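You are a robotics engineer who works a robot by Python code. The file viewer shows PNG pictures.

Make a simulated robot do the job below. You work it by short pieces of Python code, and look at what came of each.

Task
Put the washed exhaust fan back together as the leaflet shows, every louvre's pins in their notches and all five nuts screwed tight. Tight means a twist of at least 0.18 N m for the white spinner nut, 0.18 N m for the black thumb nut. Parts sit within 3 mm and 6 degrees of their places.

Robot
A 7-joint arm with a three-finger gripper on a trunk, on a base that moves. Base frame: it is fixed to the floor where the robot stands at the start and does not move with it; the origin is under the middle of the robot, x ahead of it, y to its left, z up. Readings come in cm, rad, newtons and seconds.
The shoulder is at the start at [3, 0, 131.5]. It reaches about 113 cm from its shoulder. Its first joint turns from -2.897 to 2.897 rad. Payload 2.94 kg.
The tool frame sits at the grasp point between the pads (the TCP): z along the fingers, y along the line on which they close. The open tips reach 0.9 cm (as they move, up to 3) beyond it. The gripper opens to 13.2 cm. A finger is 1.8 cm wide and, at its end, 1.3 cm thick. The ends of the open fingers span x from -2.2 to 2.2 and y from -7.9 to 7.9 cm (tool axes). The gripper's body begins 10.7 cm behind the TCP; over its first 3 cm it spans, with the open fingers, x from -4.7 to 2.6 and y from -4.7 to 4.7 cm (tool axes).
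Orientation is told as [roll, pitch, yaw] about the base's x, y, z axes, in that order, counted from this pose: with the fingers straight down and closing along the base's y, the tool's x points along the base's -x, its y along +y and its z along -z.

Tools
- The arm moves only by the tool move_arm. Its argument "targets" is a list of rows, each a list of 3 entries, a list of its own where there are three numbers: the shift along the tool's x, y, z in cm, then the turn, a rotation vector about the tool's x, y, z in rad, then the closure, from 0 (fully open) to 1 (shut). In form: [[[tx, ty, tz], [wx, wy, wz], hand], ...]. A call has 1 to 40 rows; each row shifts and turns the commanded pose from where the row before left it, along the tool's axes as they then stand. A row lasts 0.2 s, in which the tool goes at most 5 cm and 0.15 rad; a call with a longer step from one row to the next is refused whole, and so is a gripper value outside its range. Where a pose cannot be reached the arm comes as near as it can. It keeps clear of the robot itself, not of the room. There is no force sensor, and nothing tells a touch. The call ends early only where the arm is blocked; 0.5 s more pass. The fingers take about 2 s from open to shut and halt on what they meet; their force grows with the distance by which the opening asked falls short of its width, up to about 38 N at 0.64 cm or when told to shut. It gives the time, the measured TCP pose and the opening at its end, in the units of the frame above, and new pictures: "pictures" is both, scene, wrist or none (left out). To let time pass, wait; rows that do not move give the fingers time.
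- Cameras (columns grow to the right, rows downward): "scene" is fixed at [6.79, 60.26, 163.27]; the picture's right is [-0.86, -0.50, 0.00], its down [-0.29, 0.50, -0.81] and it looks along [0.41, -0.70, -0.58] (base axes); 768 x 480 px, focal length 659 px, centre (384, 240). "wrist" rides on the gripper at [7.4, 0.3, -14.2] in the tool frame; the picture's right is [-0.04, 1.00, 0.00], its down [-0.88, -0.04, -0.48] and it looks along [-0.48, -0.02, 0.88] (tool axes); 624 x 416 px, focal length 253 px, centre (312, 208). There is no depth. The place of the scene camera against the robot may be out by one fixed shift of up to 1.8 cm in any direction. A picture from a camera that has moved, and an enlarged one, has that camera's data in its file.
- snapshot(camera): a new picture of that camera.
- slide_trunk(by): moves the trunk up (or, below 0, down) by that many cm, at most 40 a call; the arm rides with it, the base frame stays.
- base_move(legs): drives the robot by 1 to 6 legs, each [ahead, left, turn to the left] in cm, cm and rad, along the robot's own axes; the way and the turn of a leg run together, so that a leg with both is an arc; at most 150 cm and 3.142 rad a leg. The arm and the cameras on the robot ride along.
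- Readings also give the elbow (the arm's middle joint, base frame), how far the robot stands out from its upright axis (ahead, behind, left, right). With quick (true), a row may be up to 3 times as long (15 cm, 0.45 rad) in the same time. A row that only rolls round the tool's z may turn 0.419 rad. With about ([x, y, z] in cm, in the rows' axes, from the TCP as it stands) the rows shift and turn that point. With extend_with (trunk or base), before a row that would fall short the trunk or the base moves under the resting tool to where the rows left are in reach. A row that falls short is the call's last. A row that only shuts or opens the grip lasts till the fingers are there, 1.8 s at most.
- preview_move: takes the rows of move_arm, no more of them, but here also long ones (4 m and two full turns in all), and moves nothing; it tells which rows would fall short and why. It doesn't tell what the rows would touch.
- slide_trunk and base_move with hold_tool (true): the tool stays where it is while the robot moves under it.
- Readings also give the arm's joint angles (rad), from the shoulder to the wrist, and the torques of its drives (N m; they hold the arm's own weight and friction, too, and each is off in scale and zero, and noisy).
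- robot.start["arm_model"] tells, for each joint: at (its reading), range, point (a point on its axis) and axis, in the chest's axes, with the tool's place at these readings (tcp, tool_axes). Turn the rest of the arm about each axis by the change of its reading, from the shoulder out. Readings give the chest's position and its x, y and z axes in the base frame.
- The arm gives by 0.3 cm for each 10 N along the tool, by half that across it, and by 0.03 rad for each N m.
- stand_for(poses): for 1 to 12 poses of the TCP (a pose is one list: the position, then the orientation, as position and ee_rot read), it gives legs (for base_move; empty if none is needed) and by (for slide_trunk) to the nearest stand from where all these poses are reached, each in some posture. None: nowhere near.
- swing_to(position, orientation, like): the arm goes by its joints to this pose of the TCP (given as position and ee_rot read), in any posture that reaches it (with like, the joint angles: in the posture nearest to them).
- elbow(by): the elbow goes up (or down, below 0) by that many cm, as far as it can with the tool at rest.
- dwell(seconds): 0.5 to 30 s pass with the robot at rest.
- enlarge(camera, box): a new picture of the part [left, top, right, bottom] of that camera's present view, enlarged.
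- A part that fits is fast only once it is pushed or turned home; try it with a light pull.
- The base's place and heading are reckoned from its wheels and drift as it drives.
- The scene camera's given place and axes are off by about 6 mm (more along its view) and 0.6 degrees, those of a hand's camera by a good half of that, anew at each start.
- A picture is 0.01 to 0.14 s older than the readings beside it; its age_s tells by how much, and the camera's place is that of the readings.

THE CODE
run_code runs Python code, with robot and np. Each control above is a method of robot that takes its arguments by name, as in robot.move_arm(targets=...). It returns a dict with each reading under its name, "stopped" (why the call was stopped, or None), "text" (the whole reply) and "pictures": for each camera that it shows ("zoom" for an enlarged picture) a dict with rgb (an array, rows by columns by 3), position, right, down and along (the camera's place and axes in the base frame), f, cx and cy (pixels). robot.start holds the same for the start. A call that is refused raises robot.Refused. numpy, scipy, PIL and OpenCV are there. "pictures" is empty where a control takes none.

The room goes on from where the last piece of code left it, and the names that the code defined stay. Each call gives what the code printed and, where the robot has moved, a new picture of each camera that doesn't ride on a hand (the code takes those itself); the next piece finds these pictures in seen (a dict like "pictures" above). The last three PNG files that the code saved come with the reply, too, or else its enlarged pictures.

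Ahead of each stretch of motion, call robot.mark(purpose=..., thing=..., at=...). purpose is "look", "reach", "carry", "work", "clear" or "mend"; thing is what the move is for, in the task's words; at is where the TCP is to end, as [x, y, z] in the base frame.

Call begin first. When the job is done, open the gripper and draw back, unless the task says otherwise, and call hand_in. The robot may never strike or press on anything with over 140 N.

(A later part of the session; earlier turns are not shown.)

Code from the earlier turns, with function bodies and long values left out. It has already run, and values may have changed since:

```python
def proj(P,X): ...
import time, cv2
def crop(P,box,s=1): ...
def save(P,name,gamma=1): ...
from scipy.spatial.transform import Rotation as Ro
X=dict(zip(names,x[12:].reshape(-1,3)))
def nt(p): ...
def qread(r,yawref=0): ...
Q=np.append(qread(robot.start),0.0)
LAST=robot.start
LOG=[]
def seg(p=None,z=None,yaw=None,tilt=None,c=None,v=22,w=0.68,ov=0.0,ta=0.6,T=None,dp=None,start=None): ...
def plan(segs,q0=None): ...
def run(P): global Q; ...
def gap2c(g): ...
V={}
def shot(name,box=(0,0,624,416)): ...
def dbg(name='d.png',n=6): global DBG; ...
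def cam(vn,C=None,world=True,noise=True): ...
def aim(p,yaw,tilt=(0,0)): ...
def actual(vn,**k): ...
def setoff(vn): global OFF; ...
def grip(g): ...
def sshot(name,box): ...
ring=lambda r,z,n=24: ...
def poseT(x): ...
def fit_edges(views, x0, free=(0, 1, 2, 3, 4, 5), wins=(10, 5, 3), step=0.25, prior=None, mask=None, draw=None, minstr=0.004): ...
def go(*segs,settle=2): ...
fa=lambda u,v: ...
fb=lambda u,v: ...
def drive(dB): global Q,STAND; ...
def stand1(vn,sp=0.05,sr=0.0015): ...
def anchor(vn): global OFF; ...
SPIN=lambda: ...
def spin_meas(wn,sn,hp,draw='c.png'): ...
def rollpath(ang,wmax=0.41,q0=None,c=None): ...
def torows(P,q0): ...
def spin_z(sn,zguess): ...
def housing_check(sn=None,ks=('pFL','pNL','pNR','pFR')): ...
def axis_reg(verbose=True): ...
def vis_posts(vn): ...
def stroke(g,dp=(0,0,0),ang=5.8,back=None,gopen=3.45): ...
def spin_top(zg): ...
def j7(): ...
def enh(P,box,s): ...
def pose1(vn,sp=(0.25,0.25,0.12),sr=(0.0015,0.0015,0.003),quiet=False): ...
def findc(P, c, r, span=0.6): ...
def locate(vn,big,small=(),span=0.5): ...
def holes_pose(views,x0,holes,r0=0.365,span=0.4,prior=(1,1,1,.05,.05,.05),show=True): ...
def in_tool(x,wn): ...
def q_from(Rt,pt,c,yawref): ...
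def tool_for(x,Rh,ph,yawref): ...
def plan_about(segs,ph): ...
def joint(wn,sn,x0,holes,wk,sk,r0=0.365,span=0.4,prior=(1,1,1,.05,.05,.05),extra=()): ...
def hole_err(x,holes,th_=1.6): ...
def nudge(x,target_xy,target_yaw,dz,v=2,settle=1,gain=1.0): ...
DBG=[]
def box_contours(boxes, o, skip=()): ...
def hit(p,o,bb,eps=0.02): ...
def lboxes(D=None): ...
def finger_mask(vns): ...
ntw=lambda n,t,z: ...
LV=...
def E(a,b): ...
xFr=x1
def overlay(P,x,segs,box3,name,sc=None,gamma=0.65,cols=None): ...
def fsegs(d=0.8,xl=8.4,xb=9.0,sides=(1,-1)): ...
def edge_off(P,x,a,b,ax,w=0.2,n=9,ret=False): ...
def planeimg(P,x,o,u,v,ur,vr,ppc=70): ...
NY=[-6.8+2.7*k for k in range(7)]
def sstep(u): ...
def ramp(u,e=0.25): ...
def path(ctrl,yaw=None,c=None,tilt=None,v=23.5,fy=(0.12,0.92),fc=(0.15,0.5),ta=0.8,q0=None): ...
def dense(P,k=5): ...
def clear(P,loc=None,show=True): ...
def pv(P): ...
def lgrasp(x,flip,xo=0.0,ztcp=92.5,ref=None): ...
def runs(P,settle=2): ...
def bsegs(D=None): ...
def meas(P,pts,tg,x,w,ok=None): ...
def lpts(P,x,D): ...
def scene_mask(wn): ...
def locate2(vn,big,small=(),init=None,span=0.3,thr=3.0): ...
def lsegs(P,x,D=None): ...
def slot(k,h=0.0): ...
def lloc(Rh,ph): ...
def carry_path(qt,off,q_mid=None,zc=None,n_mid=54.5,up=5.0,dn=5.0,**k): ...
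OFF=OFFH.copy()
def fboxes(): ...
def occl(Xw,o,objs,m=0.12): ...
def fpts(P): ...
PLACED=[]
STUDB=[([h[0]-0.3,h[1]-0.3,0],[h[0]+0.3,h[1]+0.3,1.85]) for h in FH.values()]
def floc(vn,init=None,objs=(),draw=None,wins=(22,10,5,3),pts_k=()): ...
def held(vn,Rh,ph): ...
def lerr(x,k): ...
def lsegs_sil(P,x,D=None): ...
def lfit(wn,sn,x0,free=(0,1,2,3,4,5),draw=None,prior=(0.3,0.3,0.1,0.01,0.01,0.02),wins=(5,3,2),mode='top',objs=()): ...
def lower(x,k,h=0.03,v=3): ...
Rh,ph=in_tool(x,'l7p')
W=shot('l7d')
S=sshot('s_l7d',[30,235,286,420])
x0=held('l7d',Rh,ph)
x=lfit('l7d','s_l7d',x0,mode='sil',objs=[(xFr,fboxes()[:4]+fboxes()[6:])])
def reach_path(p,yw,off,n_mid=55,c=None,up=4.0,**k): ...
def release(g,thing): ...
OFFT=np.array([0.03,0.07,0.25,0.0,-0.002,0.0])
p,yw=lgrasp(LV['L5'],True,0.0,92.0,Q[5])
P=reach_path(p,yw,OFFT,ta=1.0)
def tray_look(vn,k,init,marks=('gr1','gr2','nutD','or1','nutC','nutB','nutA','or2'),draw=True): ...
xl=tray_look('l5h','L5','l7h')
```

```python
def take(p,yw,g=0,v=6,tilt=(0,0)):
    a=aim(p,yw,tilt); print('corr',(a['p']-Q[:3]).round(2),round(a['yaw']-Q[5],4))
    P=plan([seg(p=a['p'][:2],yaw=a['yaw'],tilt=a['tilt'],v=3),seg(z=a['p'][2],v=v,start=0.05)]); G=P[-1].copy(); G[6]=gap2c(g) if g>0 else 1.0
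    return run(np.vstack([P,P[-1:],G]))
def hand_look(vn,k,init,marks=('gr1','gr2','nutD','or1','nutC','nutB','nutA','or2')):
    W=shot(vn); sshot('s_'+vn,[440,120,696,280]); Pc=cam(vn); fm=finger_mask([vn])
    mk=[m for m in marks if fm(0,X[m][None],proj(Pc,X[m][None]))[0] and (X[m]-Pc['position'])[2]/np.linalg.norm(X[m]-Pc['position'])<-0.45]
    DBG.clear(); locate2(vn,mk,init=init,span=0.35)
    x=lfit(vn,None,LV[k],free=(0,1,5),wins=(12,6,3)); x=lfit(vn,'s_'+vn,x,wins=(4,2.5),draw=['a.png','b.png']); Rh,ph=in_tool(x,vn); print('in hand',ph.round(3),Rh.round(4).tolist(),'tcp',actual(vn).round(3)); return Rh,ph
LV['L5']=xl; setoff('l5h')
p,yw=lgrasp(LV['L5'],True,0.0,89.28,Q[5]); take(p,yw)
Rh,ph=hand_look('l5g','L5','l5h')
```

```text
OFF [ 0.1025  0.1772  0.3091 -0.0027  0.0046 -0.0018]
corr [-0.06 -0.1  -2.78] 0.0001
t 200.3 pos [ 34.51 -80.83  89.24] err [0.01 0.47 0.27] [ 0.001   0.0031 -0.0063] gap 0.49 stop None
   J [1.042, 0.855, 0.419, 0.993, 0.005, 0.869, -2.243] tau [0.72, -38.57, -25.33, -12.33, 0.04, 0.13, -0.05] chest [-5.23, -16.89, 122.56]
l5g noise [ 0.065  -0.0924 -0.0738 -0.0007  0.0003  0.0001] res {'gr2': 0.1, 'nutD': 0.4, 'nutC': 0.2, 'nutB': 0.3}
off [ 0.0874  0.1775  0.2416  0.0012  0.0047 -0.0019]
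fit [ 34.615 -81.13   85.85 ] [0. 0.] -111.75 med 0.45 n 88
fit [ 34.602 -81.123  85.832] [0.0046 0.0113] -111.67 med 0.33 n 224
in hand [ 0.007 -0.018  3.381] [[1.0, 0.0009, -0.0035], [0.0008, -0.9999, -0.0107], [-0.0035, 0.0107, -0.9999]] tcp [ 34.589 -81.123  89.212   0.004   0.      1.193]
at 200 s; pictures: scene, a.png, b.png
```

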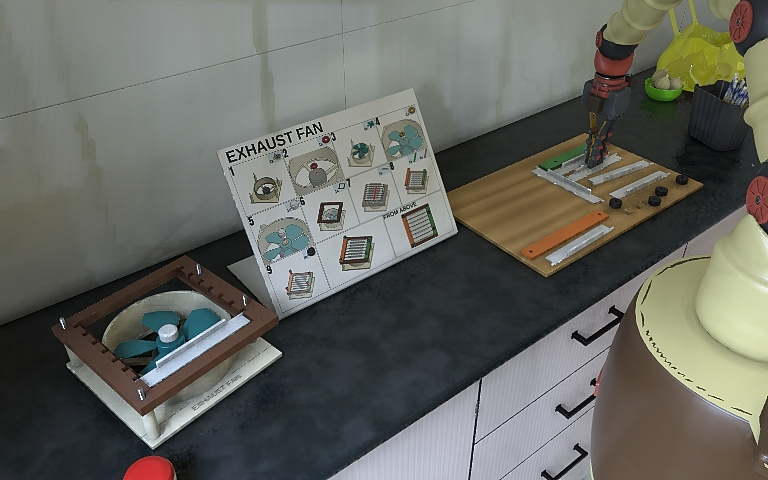

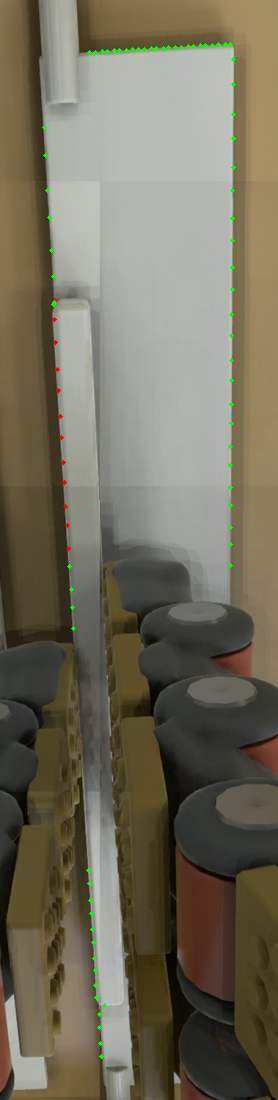

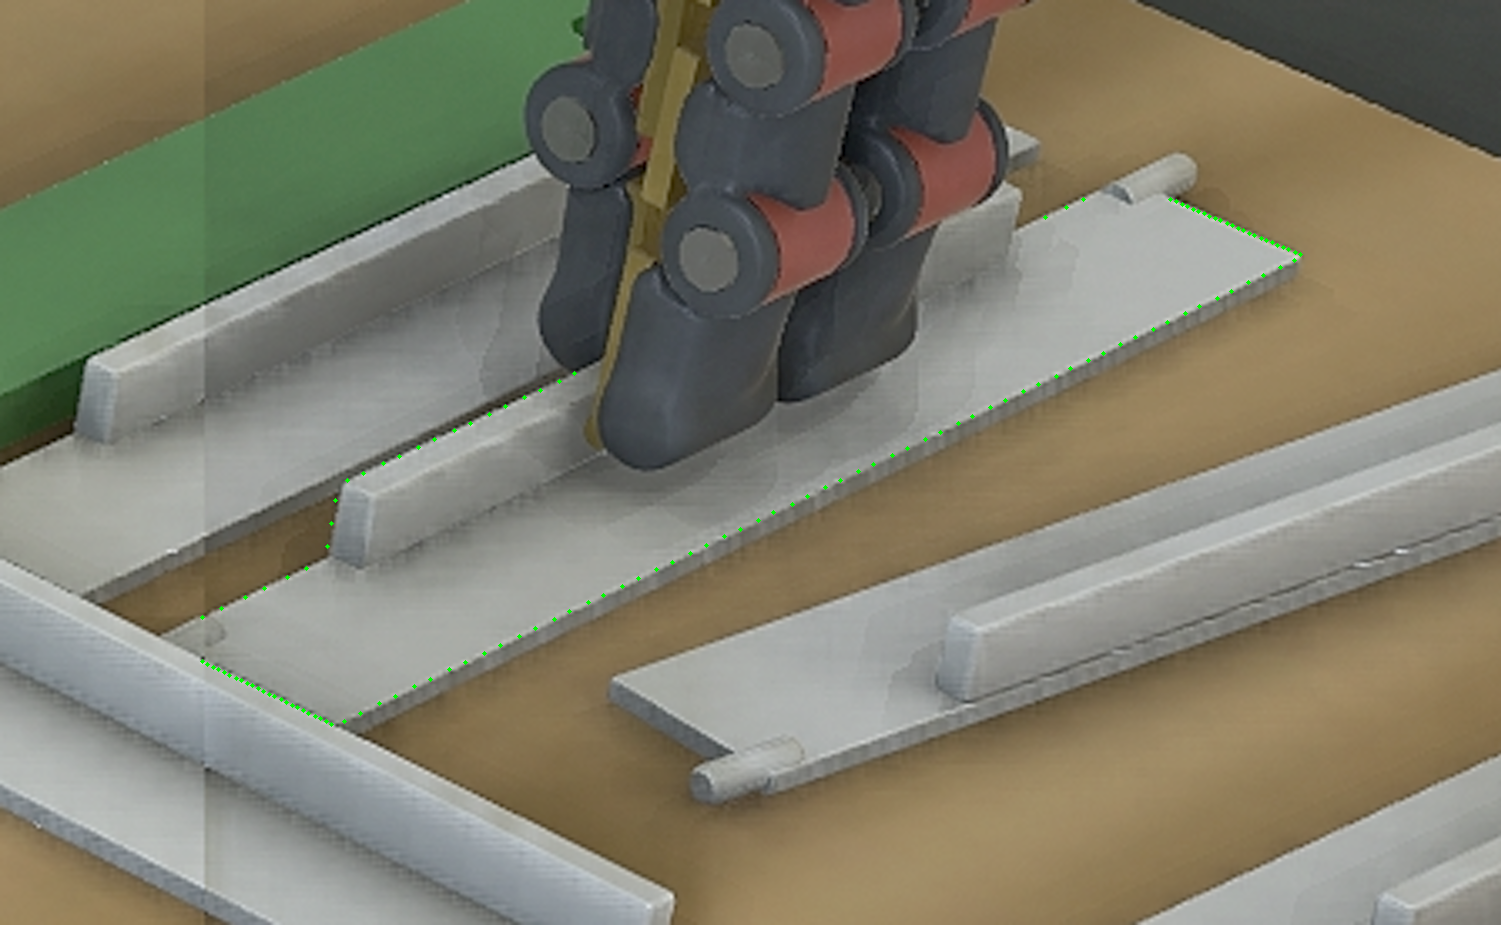

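```python
x=lfit('l5g',None,LV['L5'],free=(0,1,5),wins=(12,6,3)); Rh,ph=in_tool(x,'l5g'); print(ph.round(3),Rh.round(4).tolist())
def liftcheck(P):
    D=dense(P,10); d=D[:,:3]-Q[:3]
    for h in(1.5,3): i=np.argmax(d[:,2]>h); print('at +',h,'lateral',np.linalg.norm(d[i,:2]).round(2),'yaw',(D[i,5]-Q[5]).round(3))
def slot_look(vn,k,init,Rh,ph,draw=True,mode='sil'):
    W=shot(vn); S=sshot('s_'+vn,[30,235,286,420])
    floc(vn,init=init,objs=[(lambda:held(vn,Rh,ph),lboxes())],draw='a.png' if draw else None)
    x0=held(vn,Rh,ph); x1=lfit(vn,None,x0,free=(0,1,5),wins=(6,3,2)); lerr(x1,k)
    x=lfit(vn,'s_'+vn,x1,mode=mode,wins=(3,2),objs=[(xFr,fboxes()[:4]+fboxes()[6:])]+PLACED,draw=[None,'b.png'] if draw else None); lerr(x,k); print('in hand',in_tool(x,vn)[1].round(3)); return x1,x
OFFH=np.array([0.10,0.10,-0.07,-0.005,0.0,0.001])
qt=tool_for(slot(1,1.5),Rh,ph,Q[5]); OFF=OFFH.copy(); P=carry_path(qt,OFFH,ta=1.2,n_mid=55.5); clear(P,lloc(Rh,ph),show=False); liftcheck(P)
robot.mark(purpose='carry',thing='louvre',at=[float(qt[0]),float(qt[1]),float(qt[2]-1.5)])
runs(P)
x1,x=slot_look('l5p',1,'l7p',Rh,ph)
```

```text
fit [ 34.615 -81.13   85.85 ] [0. 0.] -111.75 med 0.45 n 88
[ 0.009 -0.032  3.362] [[1.0, 0.0021, -0.0036], [0.0022, -1.0, 0.0016], [-0.0036, -0.0016, -1.0]]
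30 rows; leaflet 7.47 studs {'sFL': 14.11, 'sNL': 4.28, 'sFR': 9.65, 'sNR': 1.33}
at + 1.5 lateral 0.05 yaw 0.0
at + 3 lateral 0.46 yaw 0.0
t 207.5 pos [69.84 14.46 97.58] err [ 0.32  0.23 -0.28] [-0.0082  0.002  -0.0074] gap 0.49 stop None
   J [-0.408, 0.888, 0.307, 0.874, 0.003, 1.068, -0.984] tau [1.25, -40.21, -26.56, -14.11, 0.04, 0.25, 0.02] chest [-4.88, -16.02, 122.56]
l5p view [ 0.1233  0.0344  0.1675 -0.0013  0.0062 -0.0005] med 0.46 n 296 off [ 0.1394  0.089  -0.2188 -0.0075  0.0107 -0.0048]
fit [69.646 14.311 94.275] [-0.0025  0.0108] -100.73 med 0.47 n 89
   left pin [0.022 0.055 1.32 ]
   right pin [ 0.022 -0.051  1.382]
   plate edge [0.009 0.002 1.376]
fit [69.641 14.301 94.168] [-0.005   0.0112] -100.79 med 0.28 n 203
   left pin [0.032 0.062 1.188]
   right pin [ 0.032 -0.065  1.298]
   plate edge [ 0.017 -0.001  1.268]
in hand [ 0.02  -0.025  3.47 ]
at 208 s; pictures: scene, a.png, b.png
```

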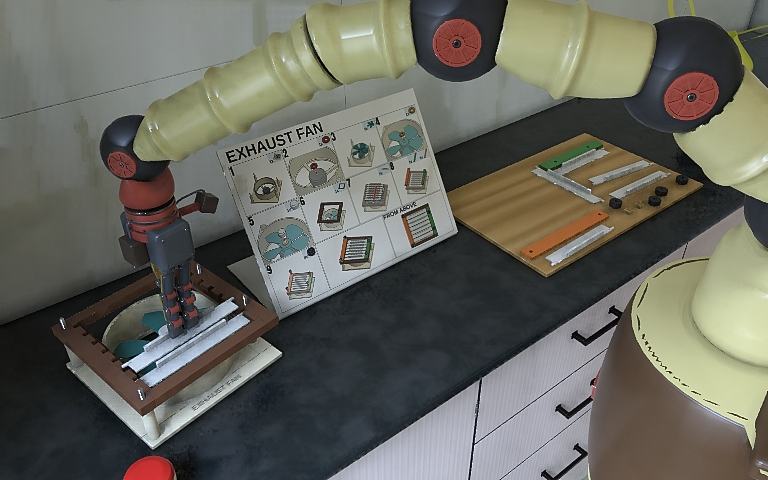

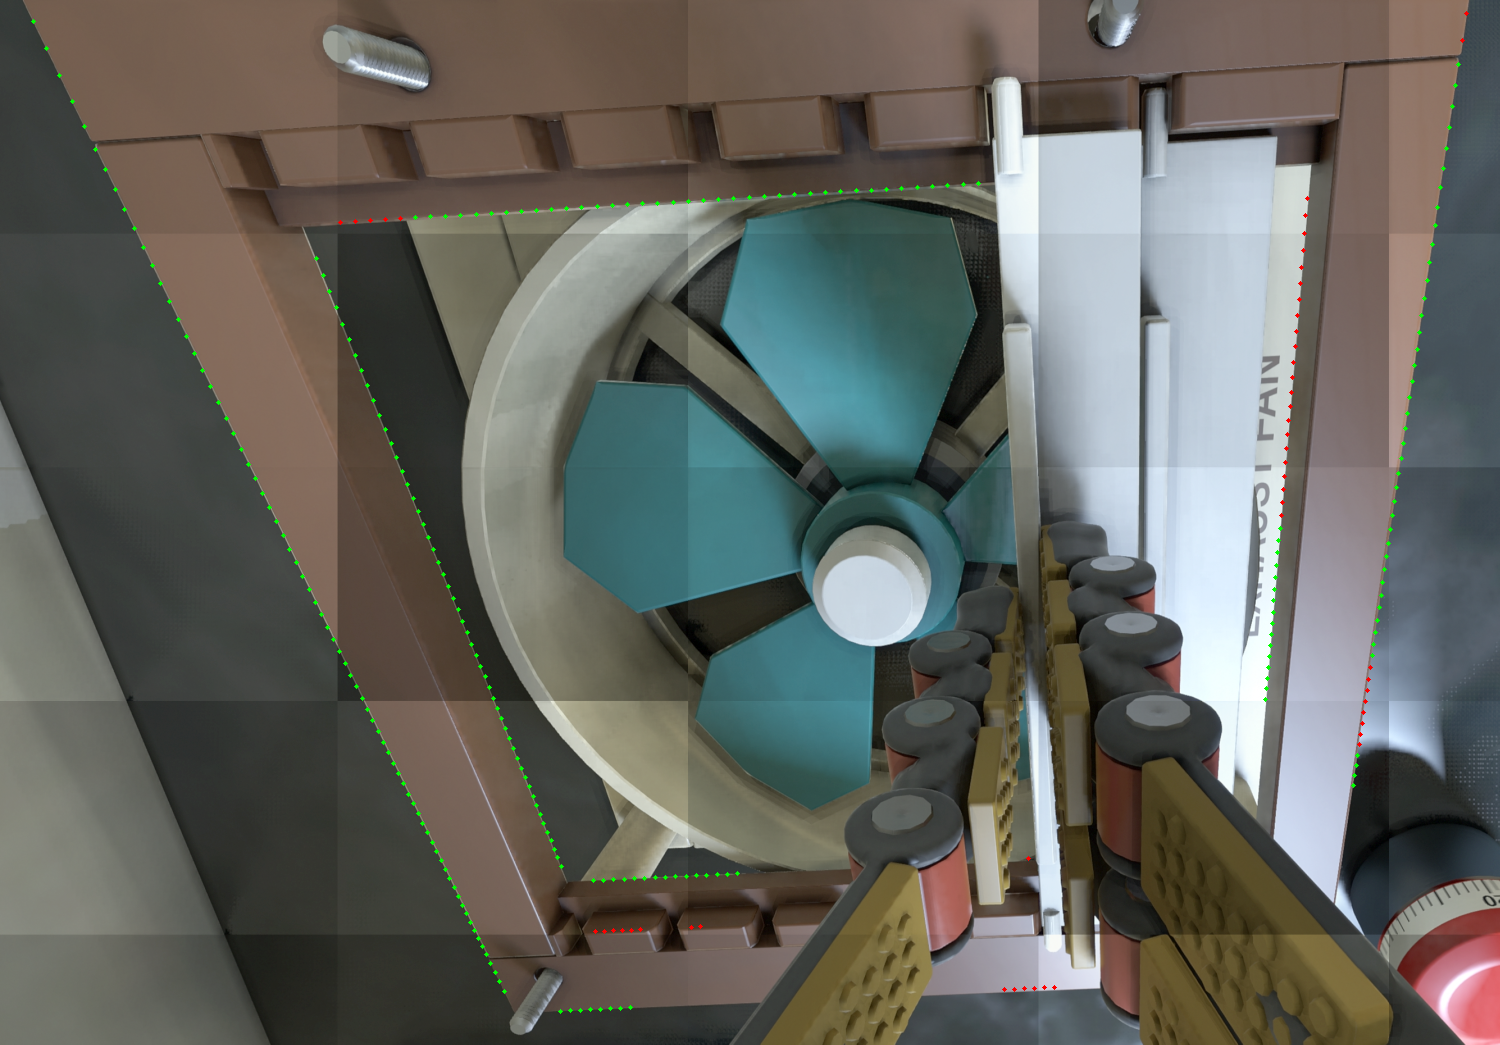

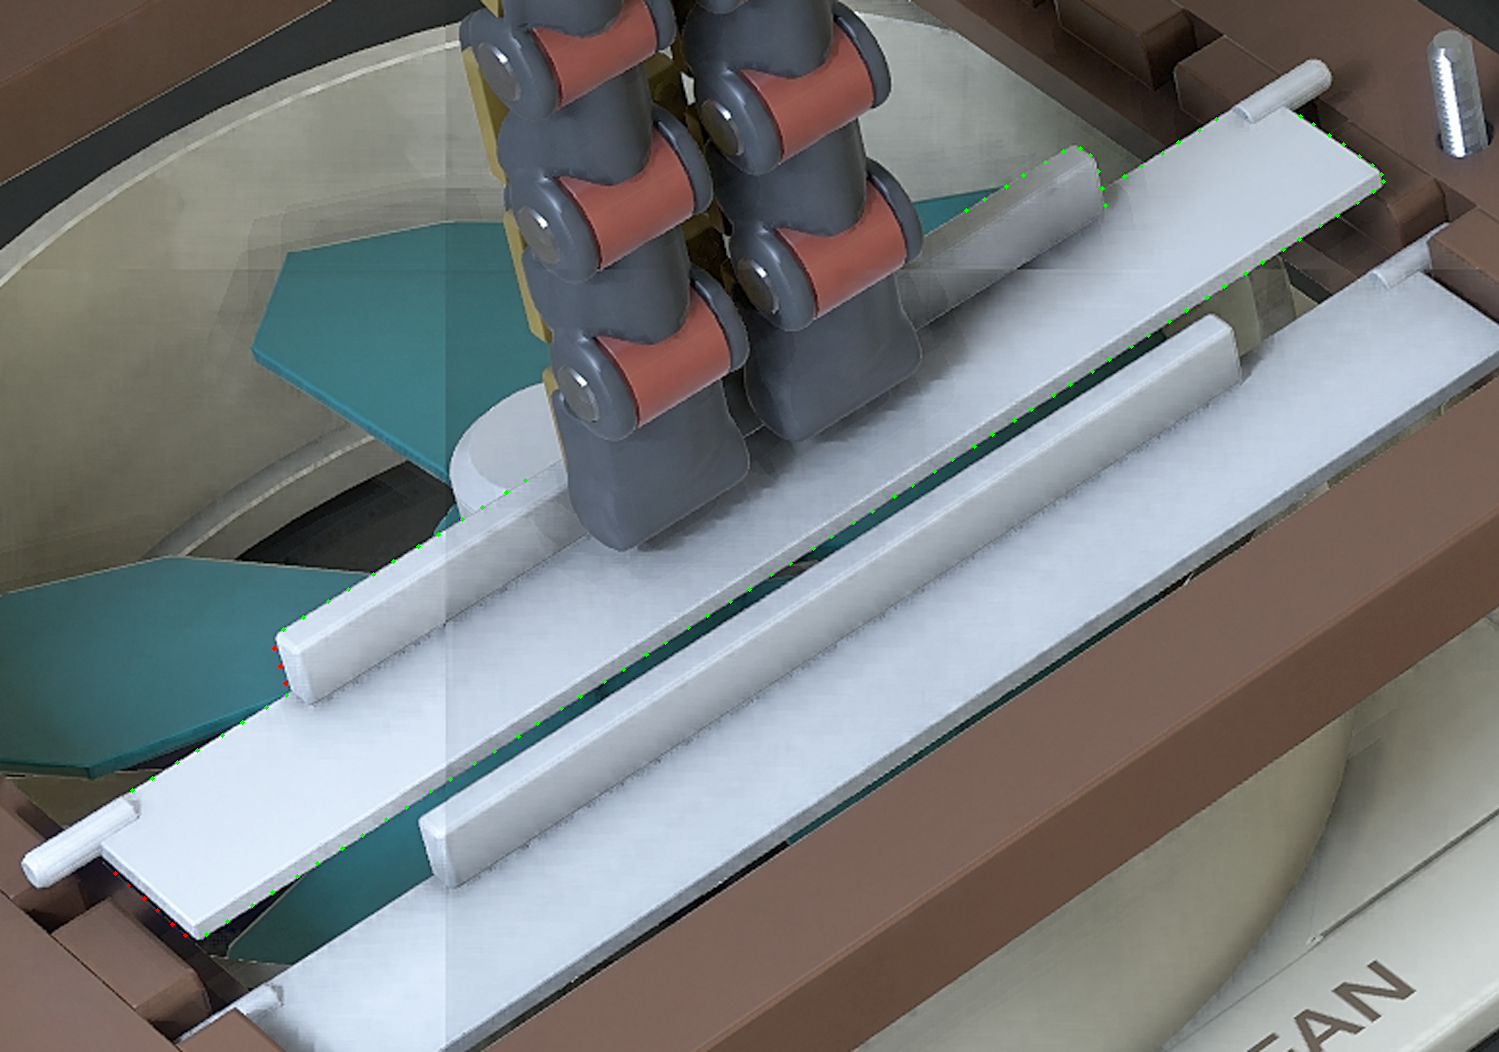

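```python
DBG.clear()
floc('l5p',init='l7p',objs=[(lambda:held('l5p',Rh,ph),lboxes())],draw='a.png',pts_k=['spinT','sFR','sFL'],wins=(22,10,8,5,3)); dbg()
x0=held('l5p',Rh,ph); x1=lfit('l5p',None,x0,free=(0,1,5),wins=(6,3,2)); lerr(x1,1)
x=lfit('l5p','s_l5p',x1,mode='sil',wins=(3,2),objs=[(xFr,fboxes()[:4]+fboxes()[6:])]+PLACED); lerr(x,1); print('in hand',in_tool(x,'l5p')[1].round(3))
overlay(cam('l5p'),xFr,fsegs(sides=(1,))+[E([0,-10,0],[9.8,-10,0]),E([0,-10,-1.5],[8.4,-10,-1.5]),E([0,-12,0],[12,-12,0])],[[4,-12.5,-1],[10,-12.5,0],[4,0,-1],[10,0,0]],'b.png')
```

```text
l5p view [ 0.0705  0.0498  0.1501 -0.002   0.004  -0.0005] med 0.46 n 296 off [ 0.1168  0.0945 -0.2378 -0.0082  0.0086 -0.0048]
fit [69.63  14.314 94.256] [-0.0032  0.0086] -100.73 med 0.47 n 89
   left pin [0.022 0.039 1.299]
   right pin [ 0.021 -0.067  1.366]
   plate edge [ 0.009 -0.014  1.352]
fit [69.625 14.308 94.183] [-0.0045  0.011 ] -100.75 med 0.25 n 203
   left pin [0.028 0.039 1.21 ]
   right pin [ 0.028 -0.076  1.308]
   plate edge [ 0.014 -0.018  1.284]
in hand [ 0.017 -0.022  3.435]
at 208 s; pictures: a.png, d.png, b.png
```

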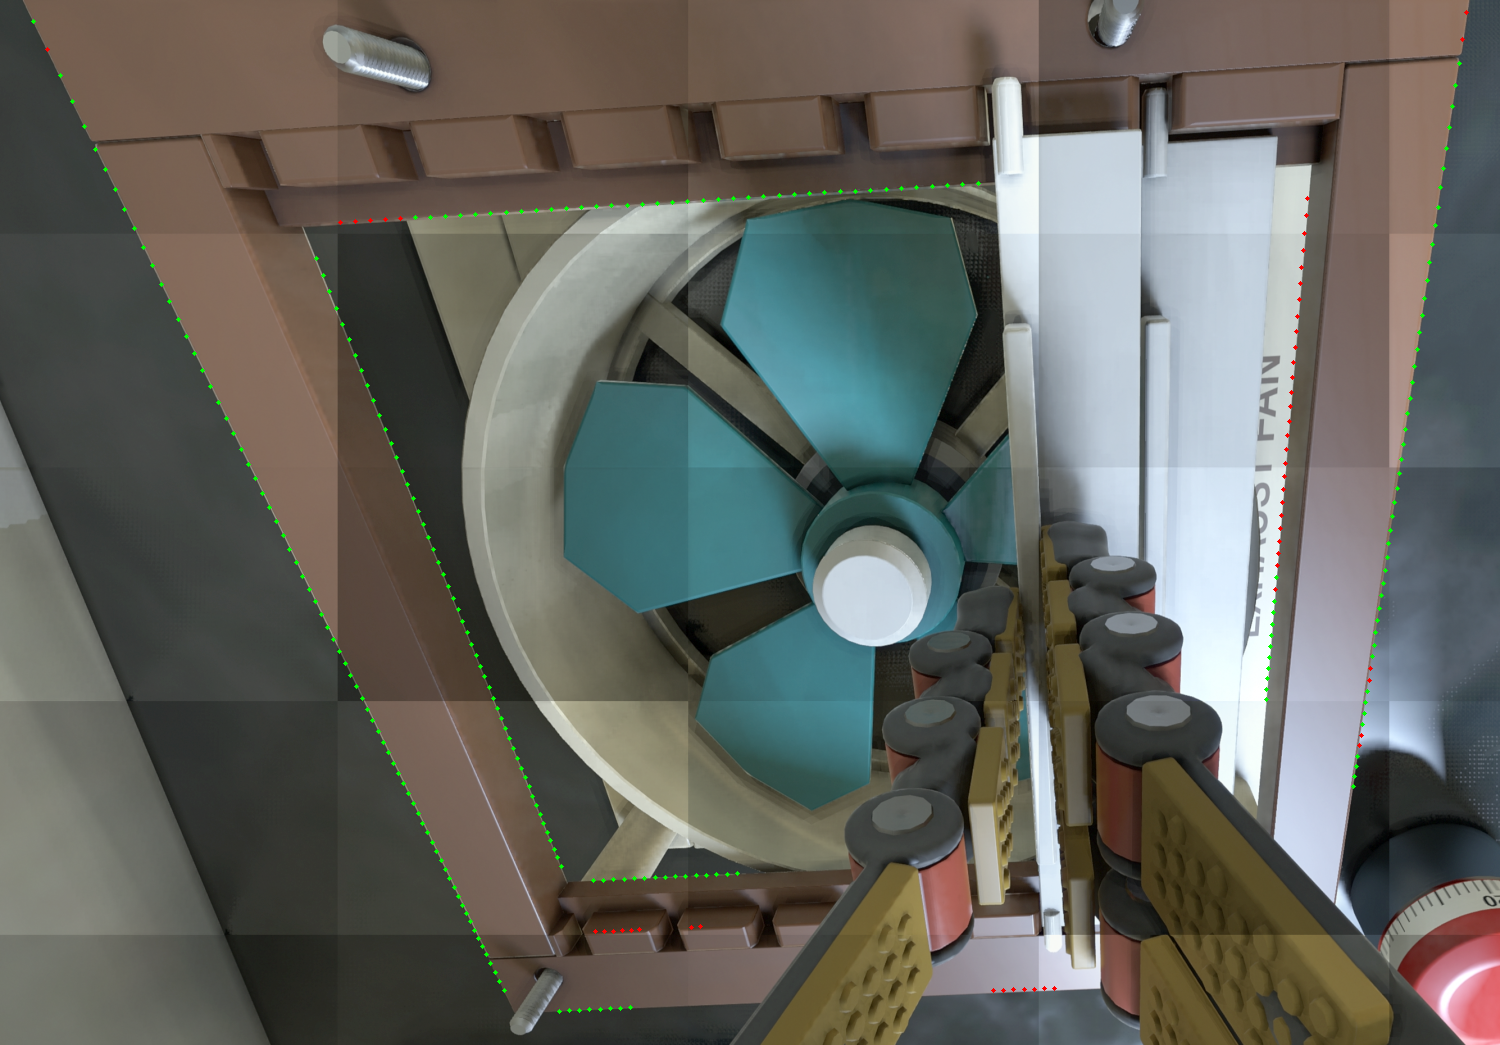

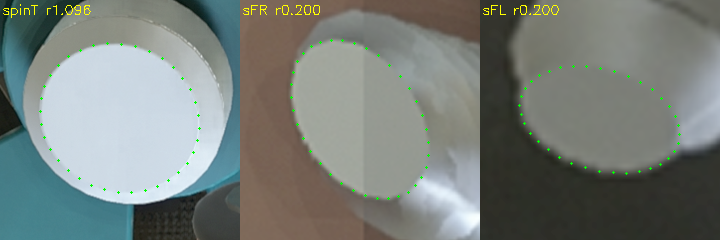

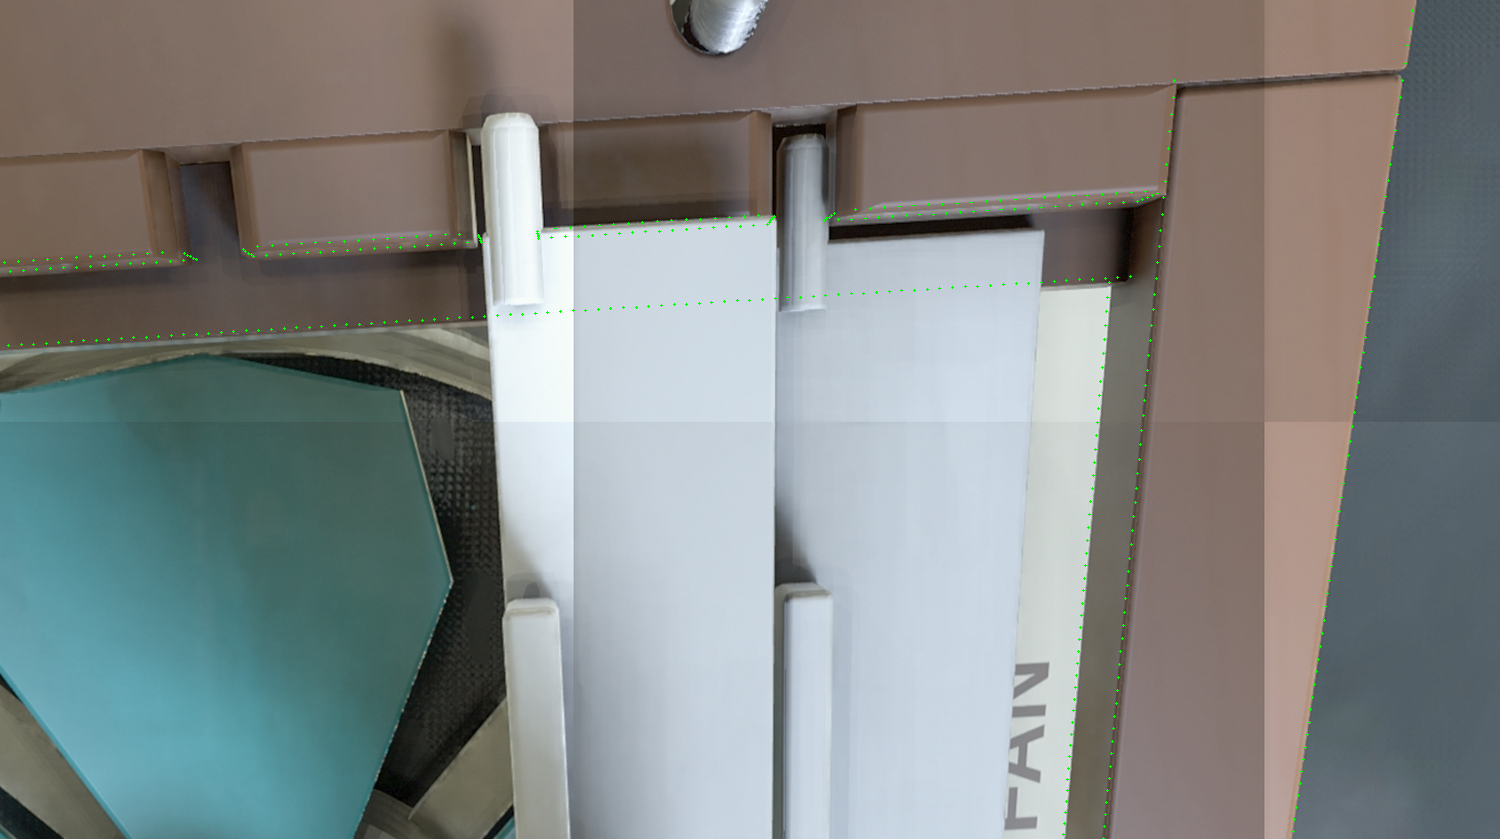

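```python
def frame_scene(sn,wn=None,objs=(),x0=None,free=(0,1,5),draw=None):
    P=cam(sn); sg=[E([-12,-12,-1.49],[-12,12,-1.49]),E([-12,-12,-1.49],[12,-12,-1.49]),E([-9.5,12,0],[12,12,0]),E([12,-12,0],[12,12,0]),E([-8,10,-1.49],[-3,10,-1.49])]
    f2=scene_mask(wn) if wn else None
    def m(vi,Xw,uv):
        ok=occl(Xw,P['position'],list(objs)+PLACED+[(xFr,STUDB)])
        return ok&f2(Xw,P['position']) if wn else ok
    return fit_edges([(P,sg)],xFr if x0 is None else x0,free=free,wins=(5,3,2),mask=m,draw=draw)
fa=frame_scene('s_fr','fr_rel'); fb=frame_scene('s_l7p','l7p'); fc_=frame_scene('s_l7d','l7d'); fd=frame_scene('s_l5p','l5p',draw=['a.png'])
```

```text
fit [73.707 13.585 93.728] [-0.0014 -0.0006] -100.39 med 0.24 n 257
fit [73.704 13.583 93.728] [-0.0014 -0.0006] -100.4 med 0.25 n 314
fit [73.704 13.584 93.728] [-0.0014 -0.0006] -100.4 med 0.24 n 299
fit [73.707 13.583 93.728] [-0.0014 -0.0006] -100.4 med 0.24 n 333
at 208 s; pictures: a.png
```

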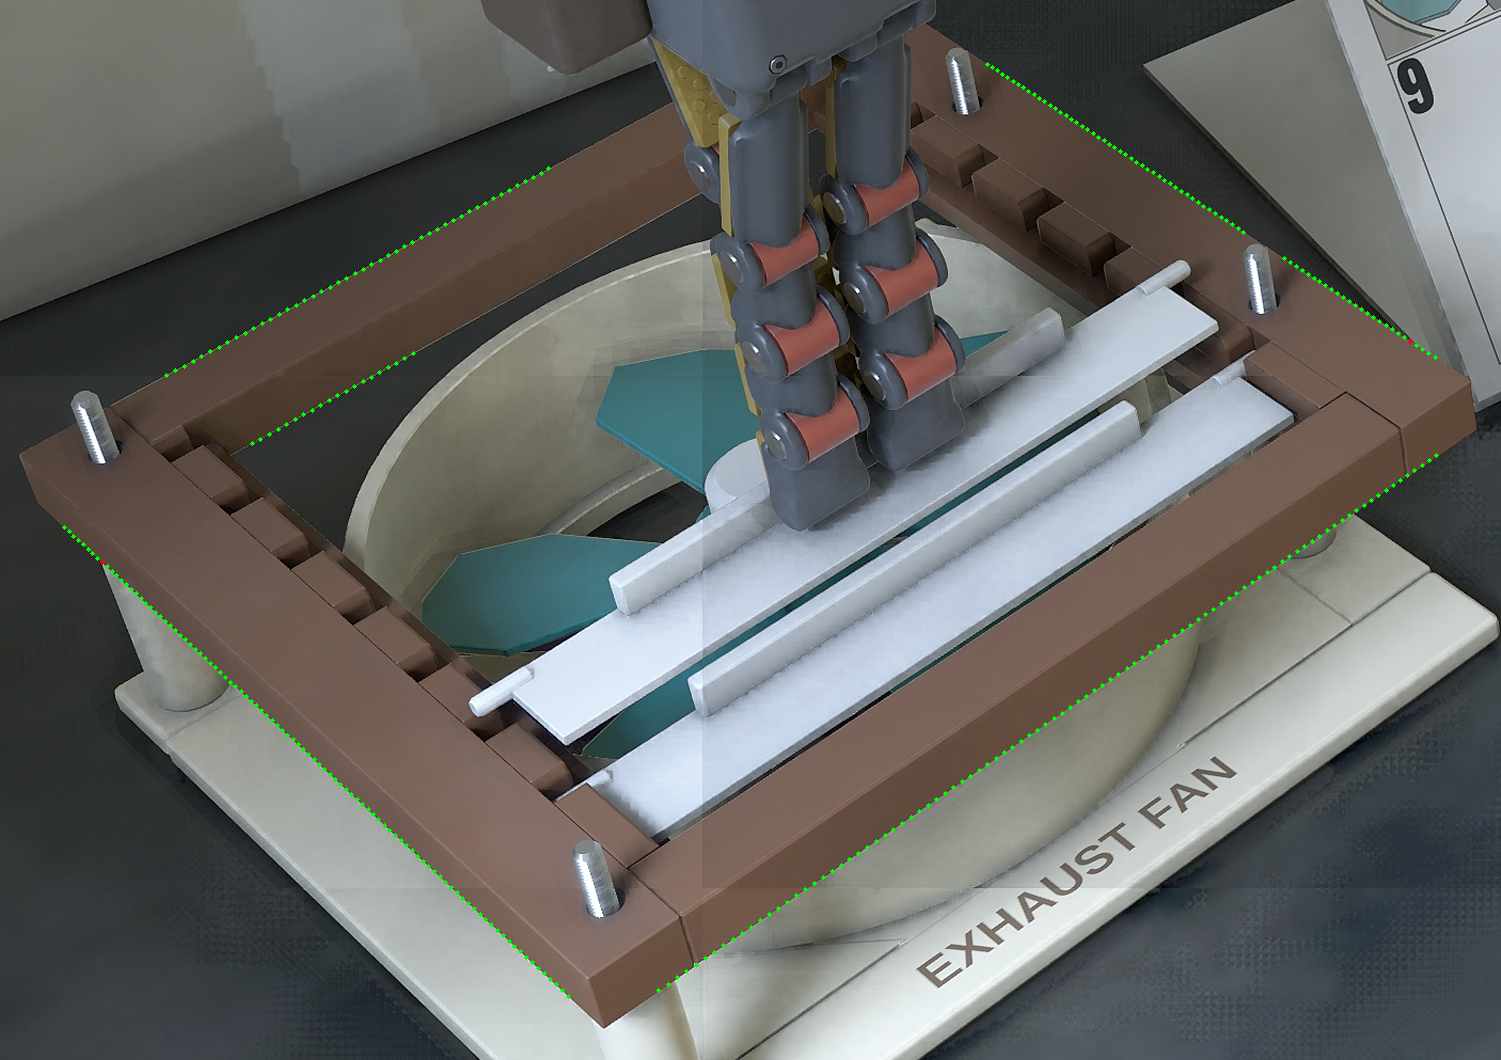

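```python
setoff('l5p'); xm=x.copy(); xm[2]=94.22
de=lower(xm,1,h=0.03)
x1,x=slot_look('l5d',1,'l5p',Rh,ph,draw=False)
def seatpics(vn):
    S=V['s_'+vn]; save(crop(S,[100,100,1536,1120],1.0),'b.png',0.8); save(crop(V[vn],[1000,0,2700,750],0.9),'a.png',0.8)
seatpics('l5d')
```

```text
OFF [ 0.1168  0.0945 -0.2378 -0.0082  0.0086 -0.0048]
corr [0.024 0.023 0.   ] 0.0062 dz -1.27
t 208.7 pos [69.82 14.52 96.38] err [ 0.27  0.27 -0.21] [-0.0126  0.0059 -0.0066] gap 0.49 stop None
   J [-0.41, 0.913, 0.305, 0.859, 0.002, 1.065, -0.988] tau [2.08, -39.7, -26.25, -14.08, -0.19, -0.12, -0.2] chest [-4.9, -16.0, 122.56]
change of error [-0.044  0.037  0.066 -0.004  0.004  0.001]
l5d view [ 0.2431 -0.0226 -0.0045 -0.0003  0.0068 -0.0013] med 0.49 n 296 off [ 0.2579  0.2281 -0.1536 -0.0111  0.0125 -0.0053]
fit [69.788 14.461 93.075] [-0.0061  0.0125] -100.5 med 0.6 n 88
   left pin [-0.153  0.128  0.084]
   right pin [-0.153  0.098  0.217]
   plate edge [-0.157  0.113  0.178]
fit [69.769 14.464 93.017] [-0.0043  0.0376] -100.43 med 0.47 n 153
   left pin [-0.152  0.096  0.001]
   right pin [-0.153  0.091  0.185]
   plate edge [-0.154  0.095  0.177]
in hand [ 0.008 -0.013  3.42 ]
at 209 s; pictures: scene, b.png, a.png
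```

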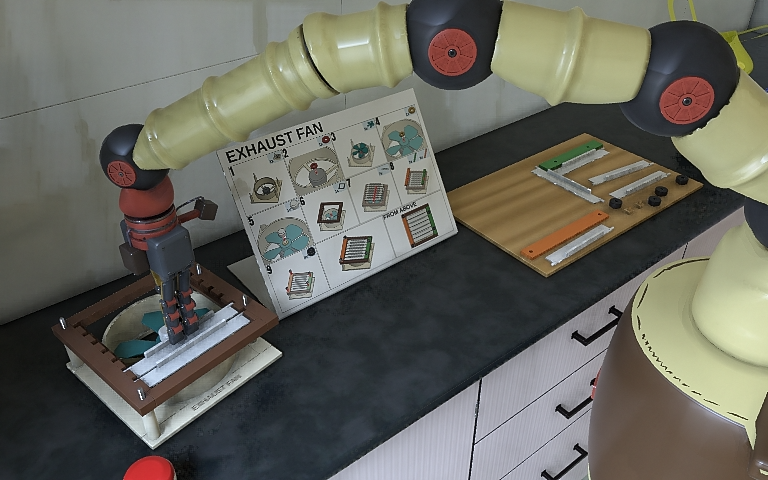

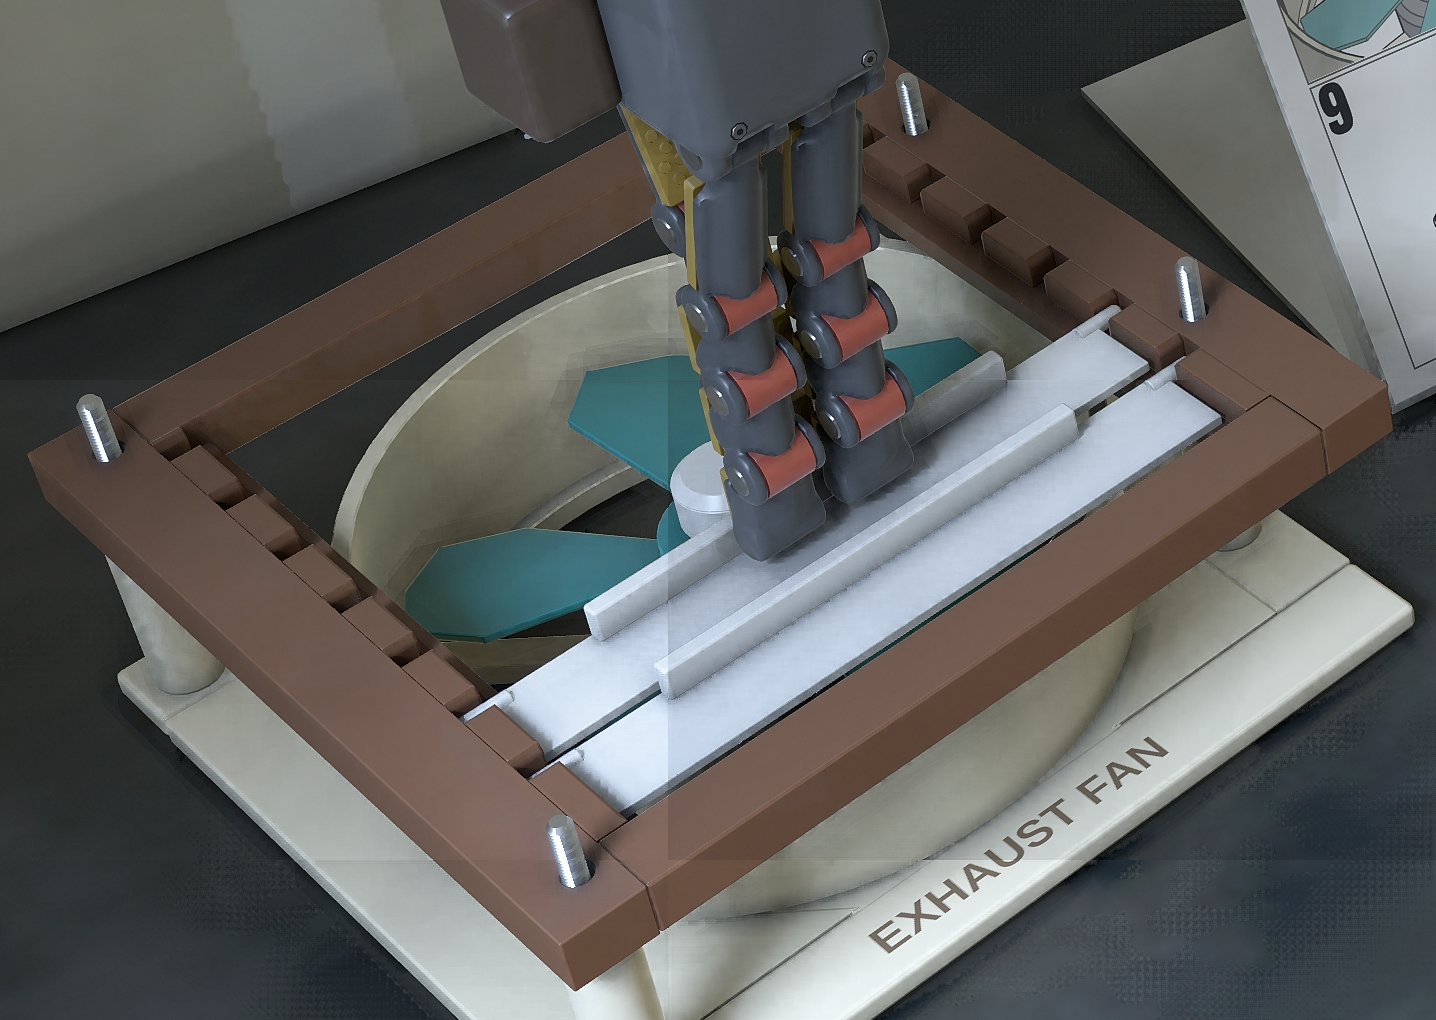

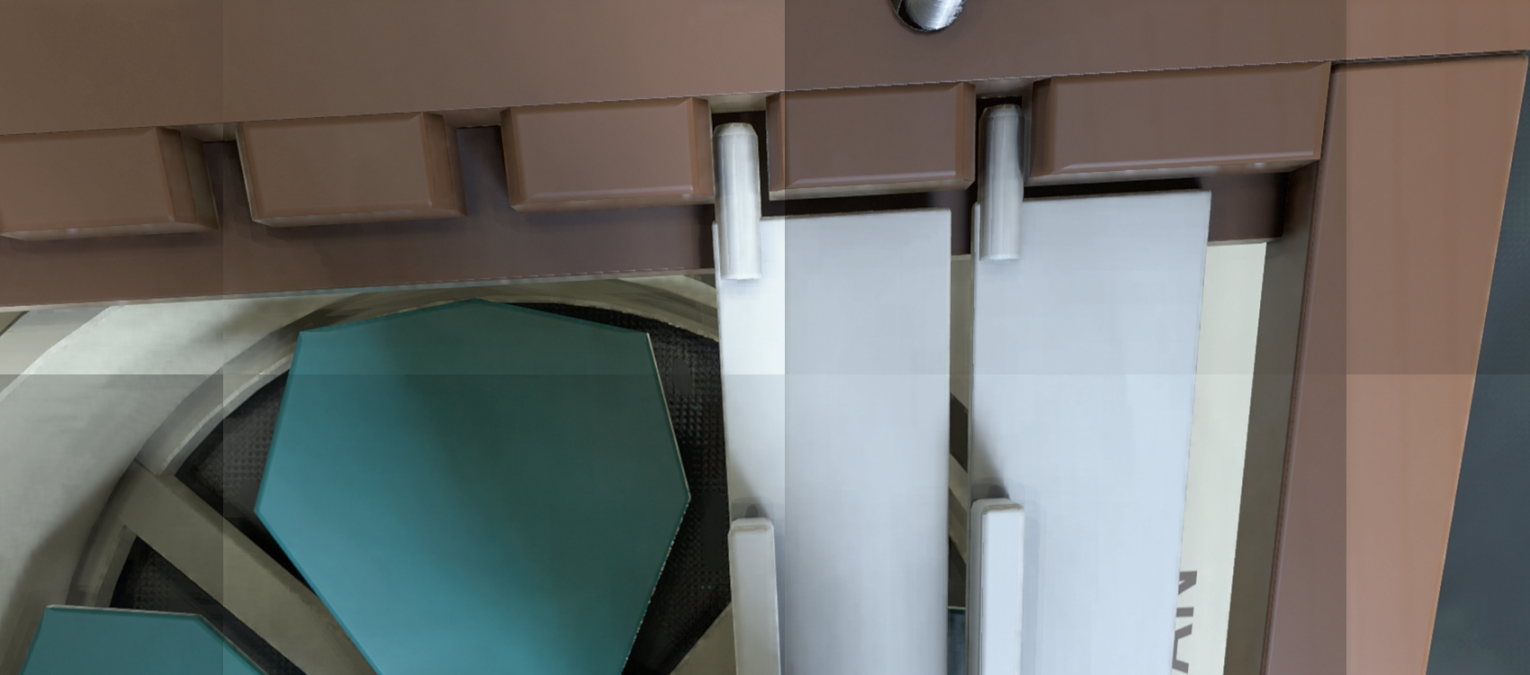

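```python
fe=frame_scene('s_l5d','l5d')
Pw=cam('l5d')
ims=[]
for P,o,v,vr in [(Pw,[9.0,0,-0.8],[1,0,0],(-0.9,1.0)),(Pw,[9.0,0,-0.54],[1,0,0],(-0.9,1.0)),(cam('s_l5d'),[-9.0,0,0],[1,0,0],(-0.9,1.0)),(cam('s_l5d'),[9.0,0,-0.54],[1,0,0],(-0.9,1.0))]:
    im=planeimg(P,xFr,o,[0,1,0],v,(-10.5,-0.5),vr,140); im=(255*(im/255.)**0.6).astype(np.uint8).copy()
    for y in NY[:3]:
        for d in (-0.28,0.28):
            u=int((y+d+10.5)*140); cv2.line(im,(u,0),(u,14),(0,255,0),1); cv2.line(im,(u,im.shape[0]-14),(u,im.shape[0]),(0,255,0),1)
    for u in range(0,1400,12): cv2.circle(im,(u,int(0.9*140)),1,(0,255,0),-1)
    ims+=[im,np.zeros((6,im.shape[1],3),np.uint8)]
save(np.vstack(ims),'a.png')
for q_,r_ in LOG[-8:]: print(q_[:6].round(3),r_['position'],r_['ee_rot'],r_['joint angles'])
```

```text
fit [73.708 13.588 93.728] [-0.0014 -0.0006] -100.4 med 0.25 n 325
[ 46.403 -83.238  88.813  -0.002   0.002   1.195] [46.33, -82.93, 89.02] [-0.003, 0.003, 1.195] [0.929, 1.155, 0.225, 0.674, -0.002, 1.079, -2.129]
[67.032 15.837 97.776 -0.004 -0.009  1.391] [67.25, 16.04, 97.73] [-0.015, 0.006, 1.39] [-0.447, 0.822, 0.342, 0.948, -0.016, 1.014, -0.944]
[67.041 15.792 96.171 -0.004 -0.009  1.39 ] [67.29, 16.14, 96.11] [-0.014, 0.005, 1.389] [-0.445, 0.841, 0.349, 0.942, -0.014, 0.993, -0.944]
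[67.041 15.792 96.171 -0.004 -0.009  1.39 ] [67.45, 16.02, 96.14] [-0.013, 0.005, 1.39] [-0.445, 0.843, 0.349, 0.941, -0.012, 0.995, -0.946]
[ 34.566 -81.2    91.75    0.      0.002   1.195] [34.52, -80.77, 92.05] [0.001, 0.004, 1.19] [1.037, 0.812, 0.414, 1.016, -0.005, 0.894, -2.232]
[ 34.501 -81.3    88.971   0.003  -0.005   1.195] [34.51, -80.83, 89.24] [0.0, -0.004, 1.189] [1.042, 0.855, 0.419, 0.993, 0.005, 0.869, -2.243]
[69.522 14.232 97.857  0.009  0.001  1.39 ] [69.84, 14.46, 97.58] [0.003, 0.0, 1.383] [-0.408, 0.888, 0.307, 0.874, 0.003, 1.068, -0.984]
[69.545 14.255 96.591  0.009  0.001  1.397] [69.82, 14.52, 96.38] [0.006, 0.005, 1.39] [-0.41, 0.913, 0.305, 0.859, 0.002, 1.065, -0.988]
at 209 s; pictures: a.png
```

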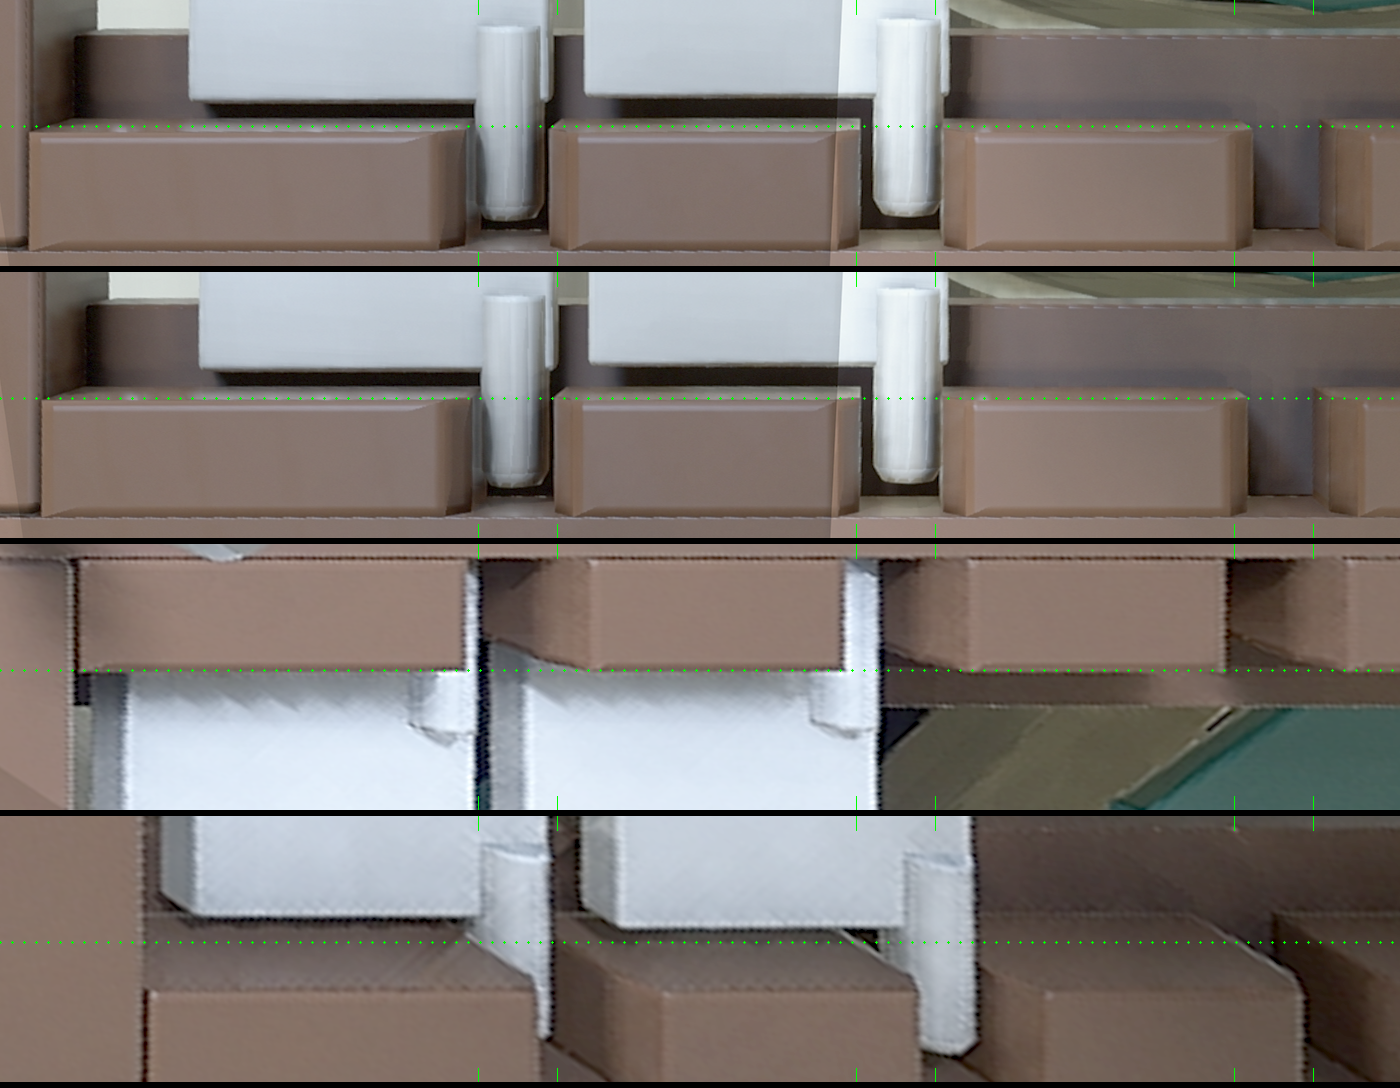

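```python
PLACED.append((slot(1)+np.r_[poseT(xFr)[0]@[-0.08,0.03,0],0,0,0],lboxes()))
OFFT=np.array([0.1,0.17,0.28,-0.001,0.004,-0.002])
release(1.6,'louvre')
p,yw=lgrasp(LV['L4'],False,0.0,92.0,Q[5])
P=reach_path(p,yw,OFFT,ta=1.0); clear(P,show=False); liftcheck(P)
robot.mark(purpose='reach',thing='louvre',at=[float(p[0]),float(p[1]),89.2])
runs(P,1)
xl=tray_look('l4h','L4','l5h'); S=sshot('s2',[30,235,286,420]); save(crop(S,[100,100,1536,1120],1.0),'b.png',0.8); dbg()
def placed_fit(sn,k,objs=()):
    P=cam(sn); x0=slot(k); ob=[(xFr,fboxes()[:4]+fboxes()[6:])]+list(objs)
    x=fit_edges([(P,lsegs_sil(P,x0))],x0,free=(0,1,5),wins=(5,3,2),mask=lambda vi,Xw,uv:occl(Xw,P['position'],ob,0.03)); lerr(x,k); return x
placed_fit('s2',0); x=placed_fit('s2',1,PLACED[:1])
```

```text
t 209.5 pos [69.8  14.52 96.37] err [ 0.25  0.27 -0.22] [-0.0088 -0.0009 -0.0066] gap 1.6 stop None
   J [-0.41, 0.904, 0.311, 0.867, 0.003, 1.052, -0.988] tau [1.09, -40.92, -25.63, -13.51, 0.03, 0.12, -0.12] chest [-4.87, -16.01, 122.56]
29 rows; leaflet 7.73 studs {'sFL': 14.69, 'sNL': 9.17, 'sFR': 10.72, 'sNR': 2.78}
at + 1.5 lateral 0.13 yaw 0.0
at + 3 lateral 0.52 yaw 0.0
t 216.6 pos [ 27.05 -80.99  92.01] err [0.04 0.45 0.29] [-0.0051  0.0029 -0.005 ] gap 1.6 stop None
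   J [1.133, 0.716, 0.475, 1.119, 0.0, 0.822, -2.199] tau [0.48, -36.98, -24.57, -11.81, -0.14, 0.07, 0.04] chest [-5.3, -16.97, 122.59]
l4h noise [ 0.1032 -0.2275 -0.0764 -0.0002  0.0003  0.0004] res {'gr1': 0.2, 'gr2': 0.0, 'nutC': 0.3, 'nutB': 0.1, 'nutA': 0.1}
off [ 0.0835  0.1524  0.2596 -0.0049  0.0038 -0.0009]
fit [ 27.122 -81.261  85.85 ] [0. 0.] 60.73 med 0.24 n 250
moved [ 0.006  0.013  0.     0.     0.    -0.   ]
fit [66.963 14.921 92.922] [0. 0.] -100.38 med 0.42 n 125
   left pin [-0.096 -0.052  0.012]
   right pin [-0.096 -0.045 -0.011]
   plate edge [-0.095 -0.049  0.002]
fit [69.712 14.459 92.924] [0. 0.] -100.48 med 0.03 n 66
   left pin [-0.138  0.052  0.012]
   right pin [-0.138  0.026 -0.011]
   plate edge [-0.141  0.039  0.002]
at 217 s; pictures: scene, a.png, b.png, d.png
```

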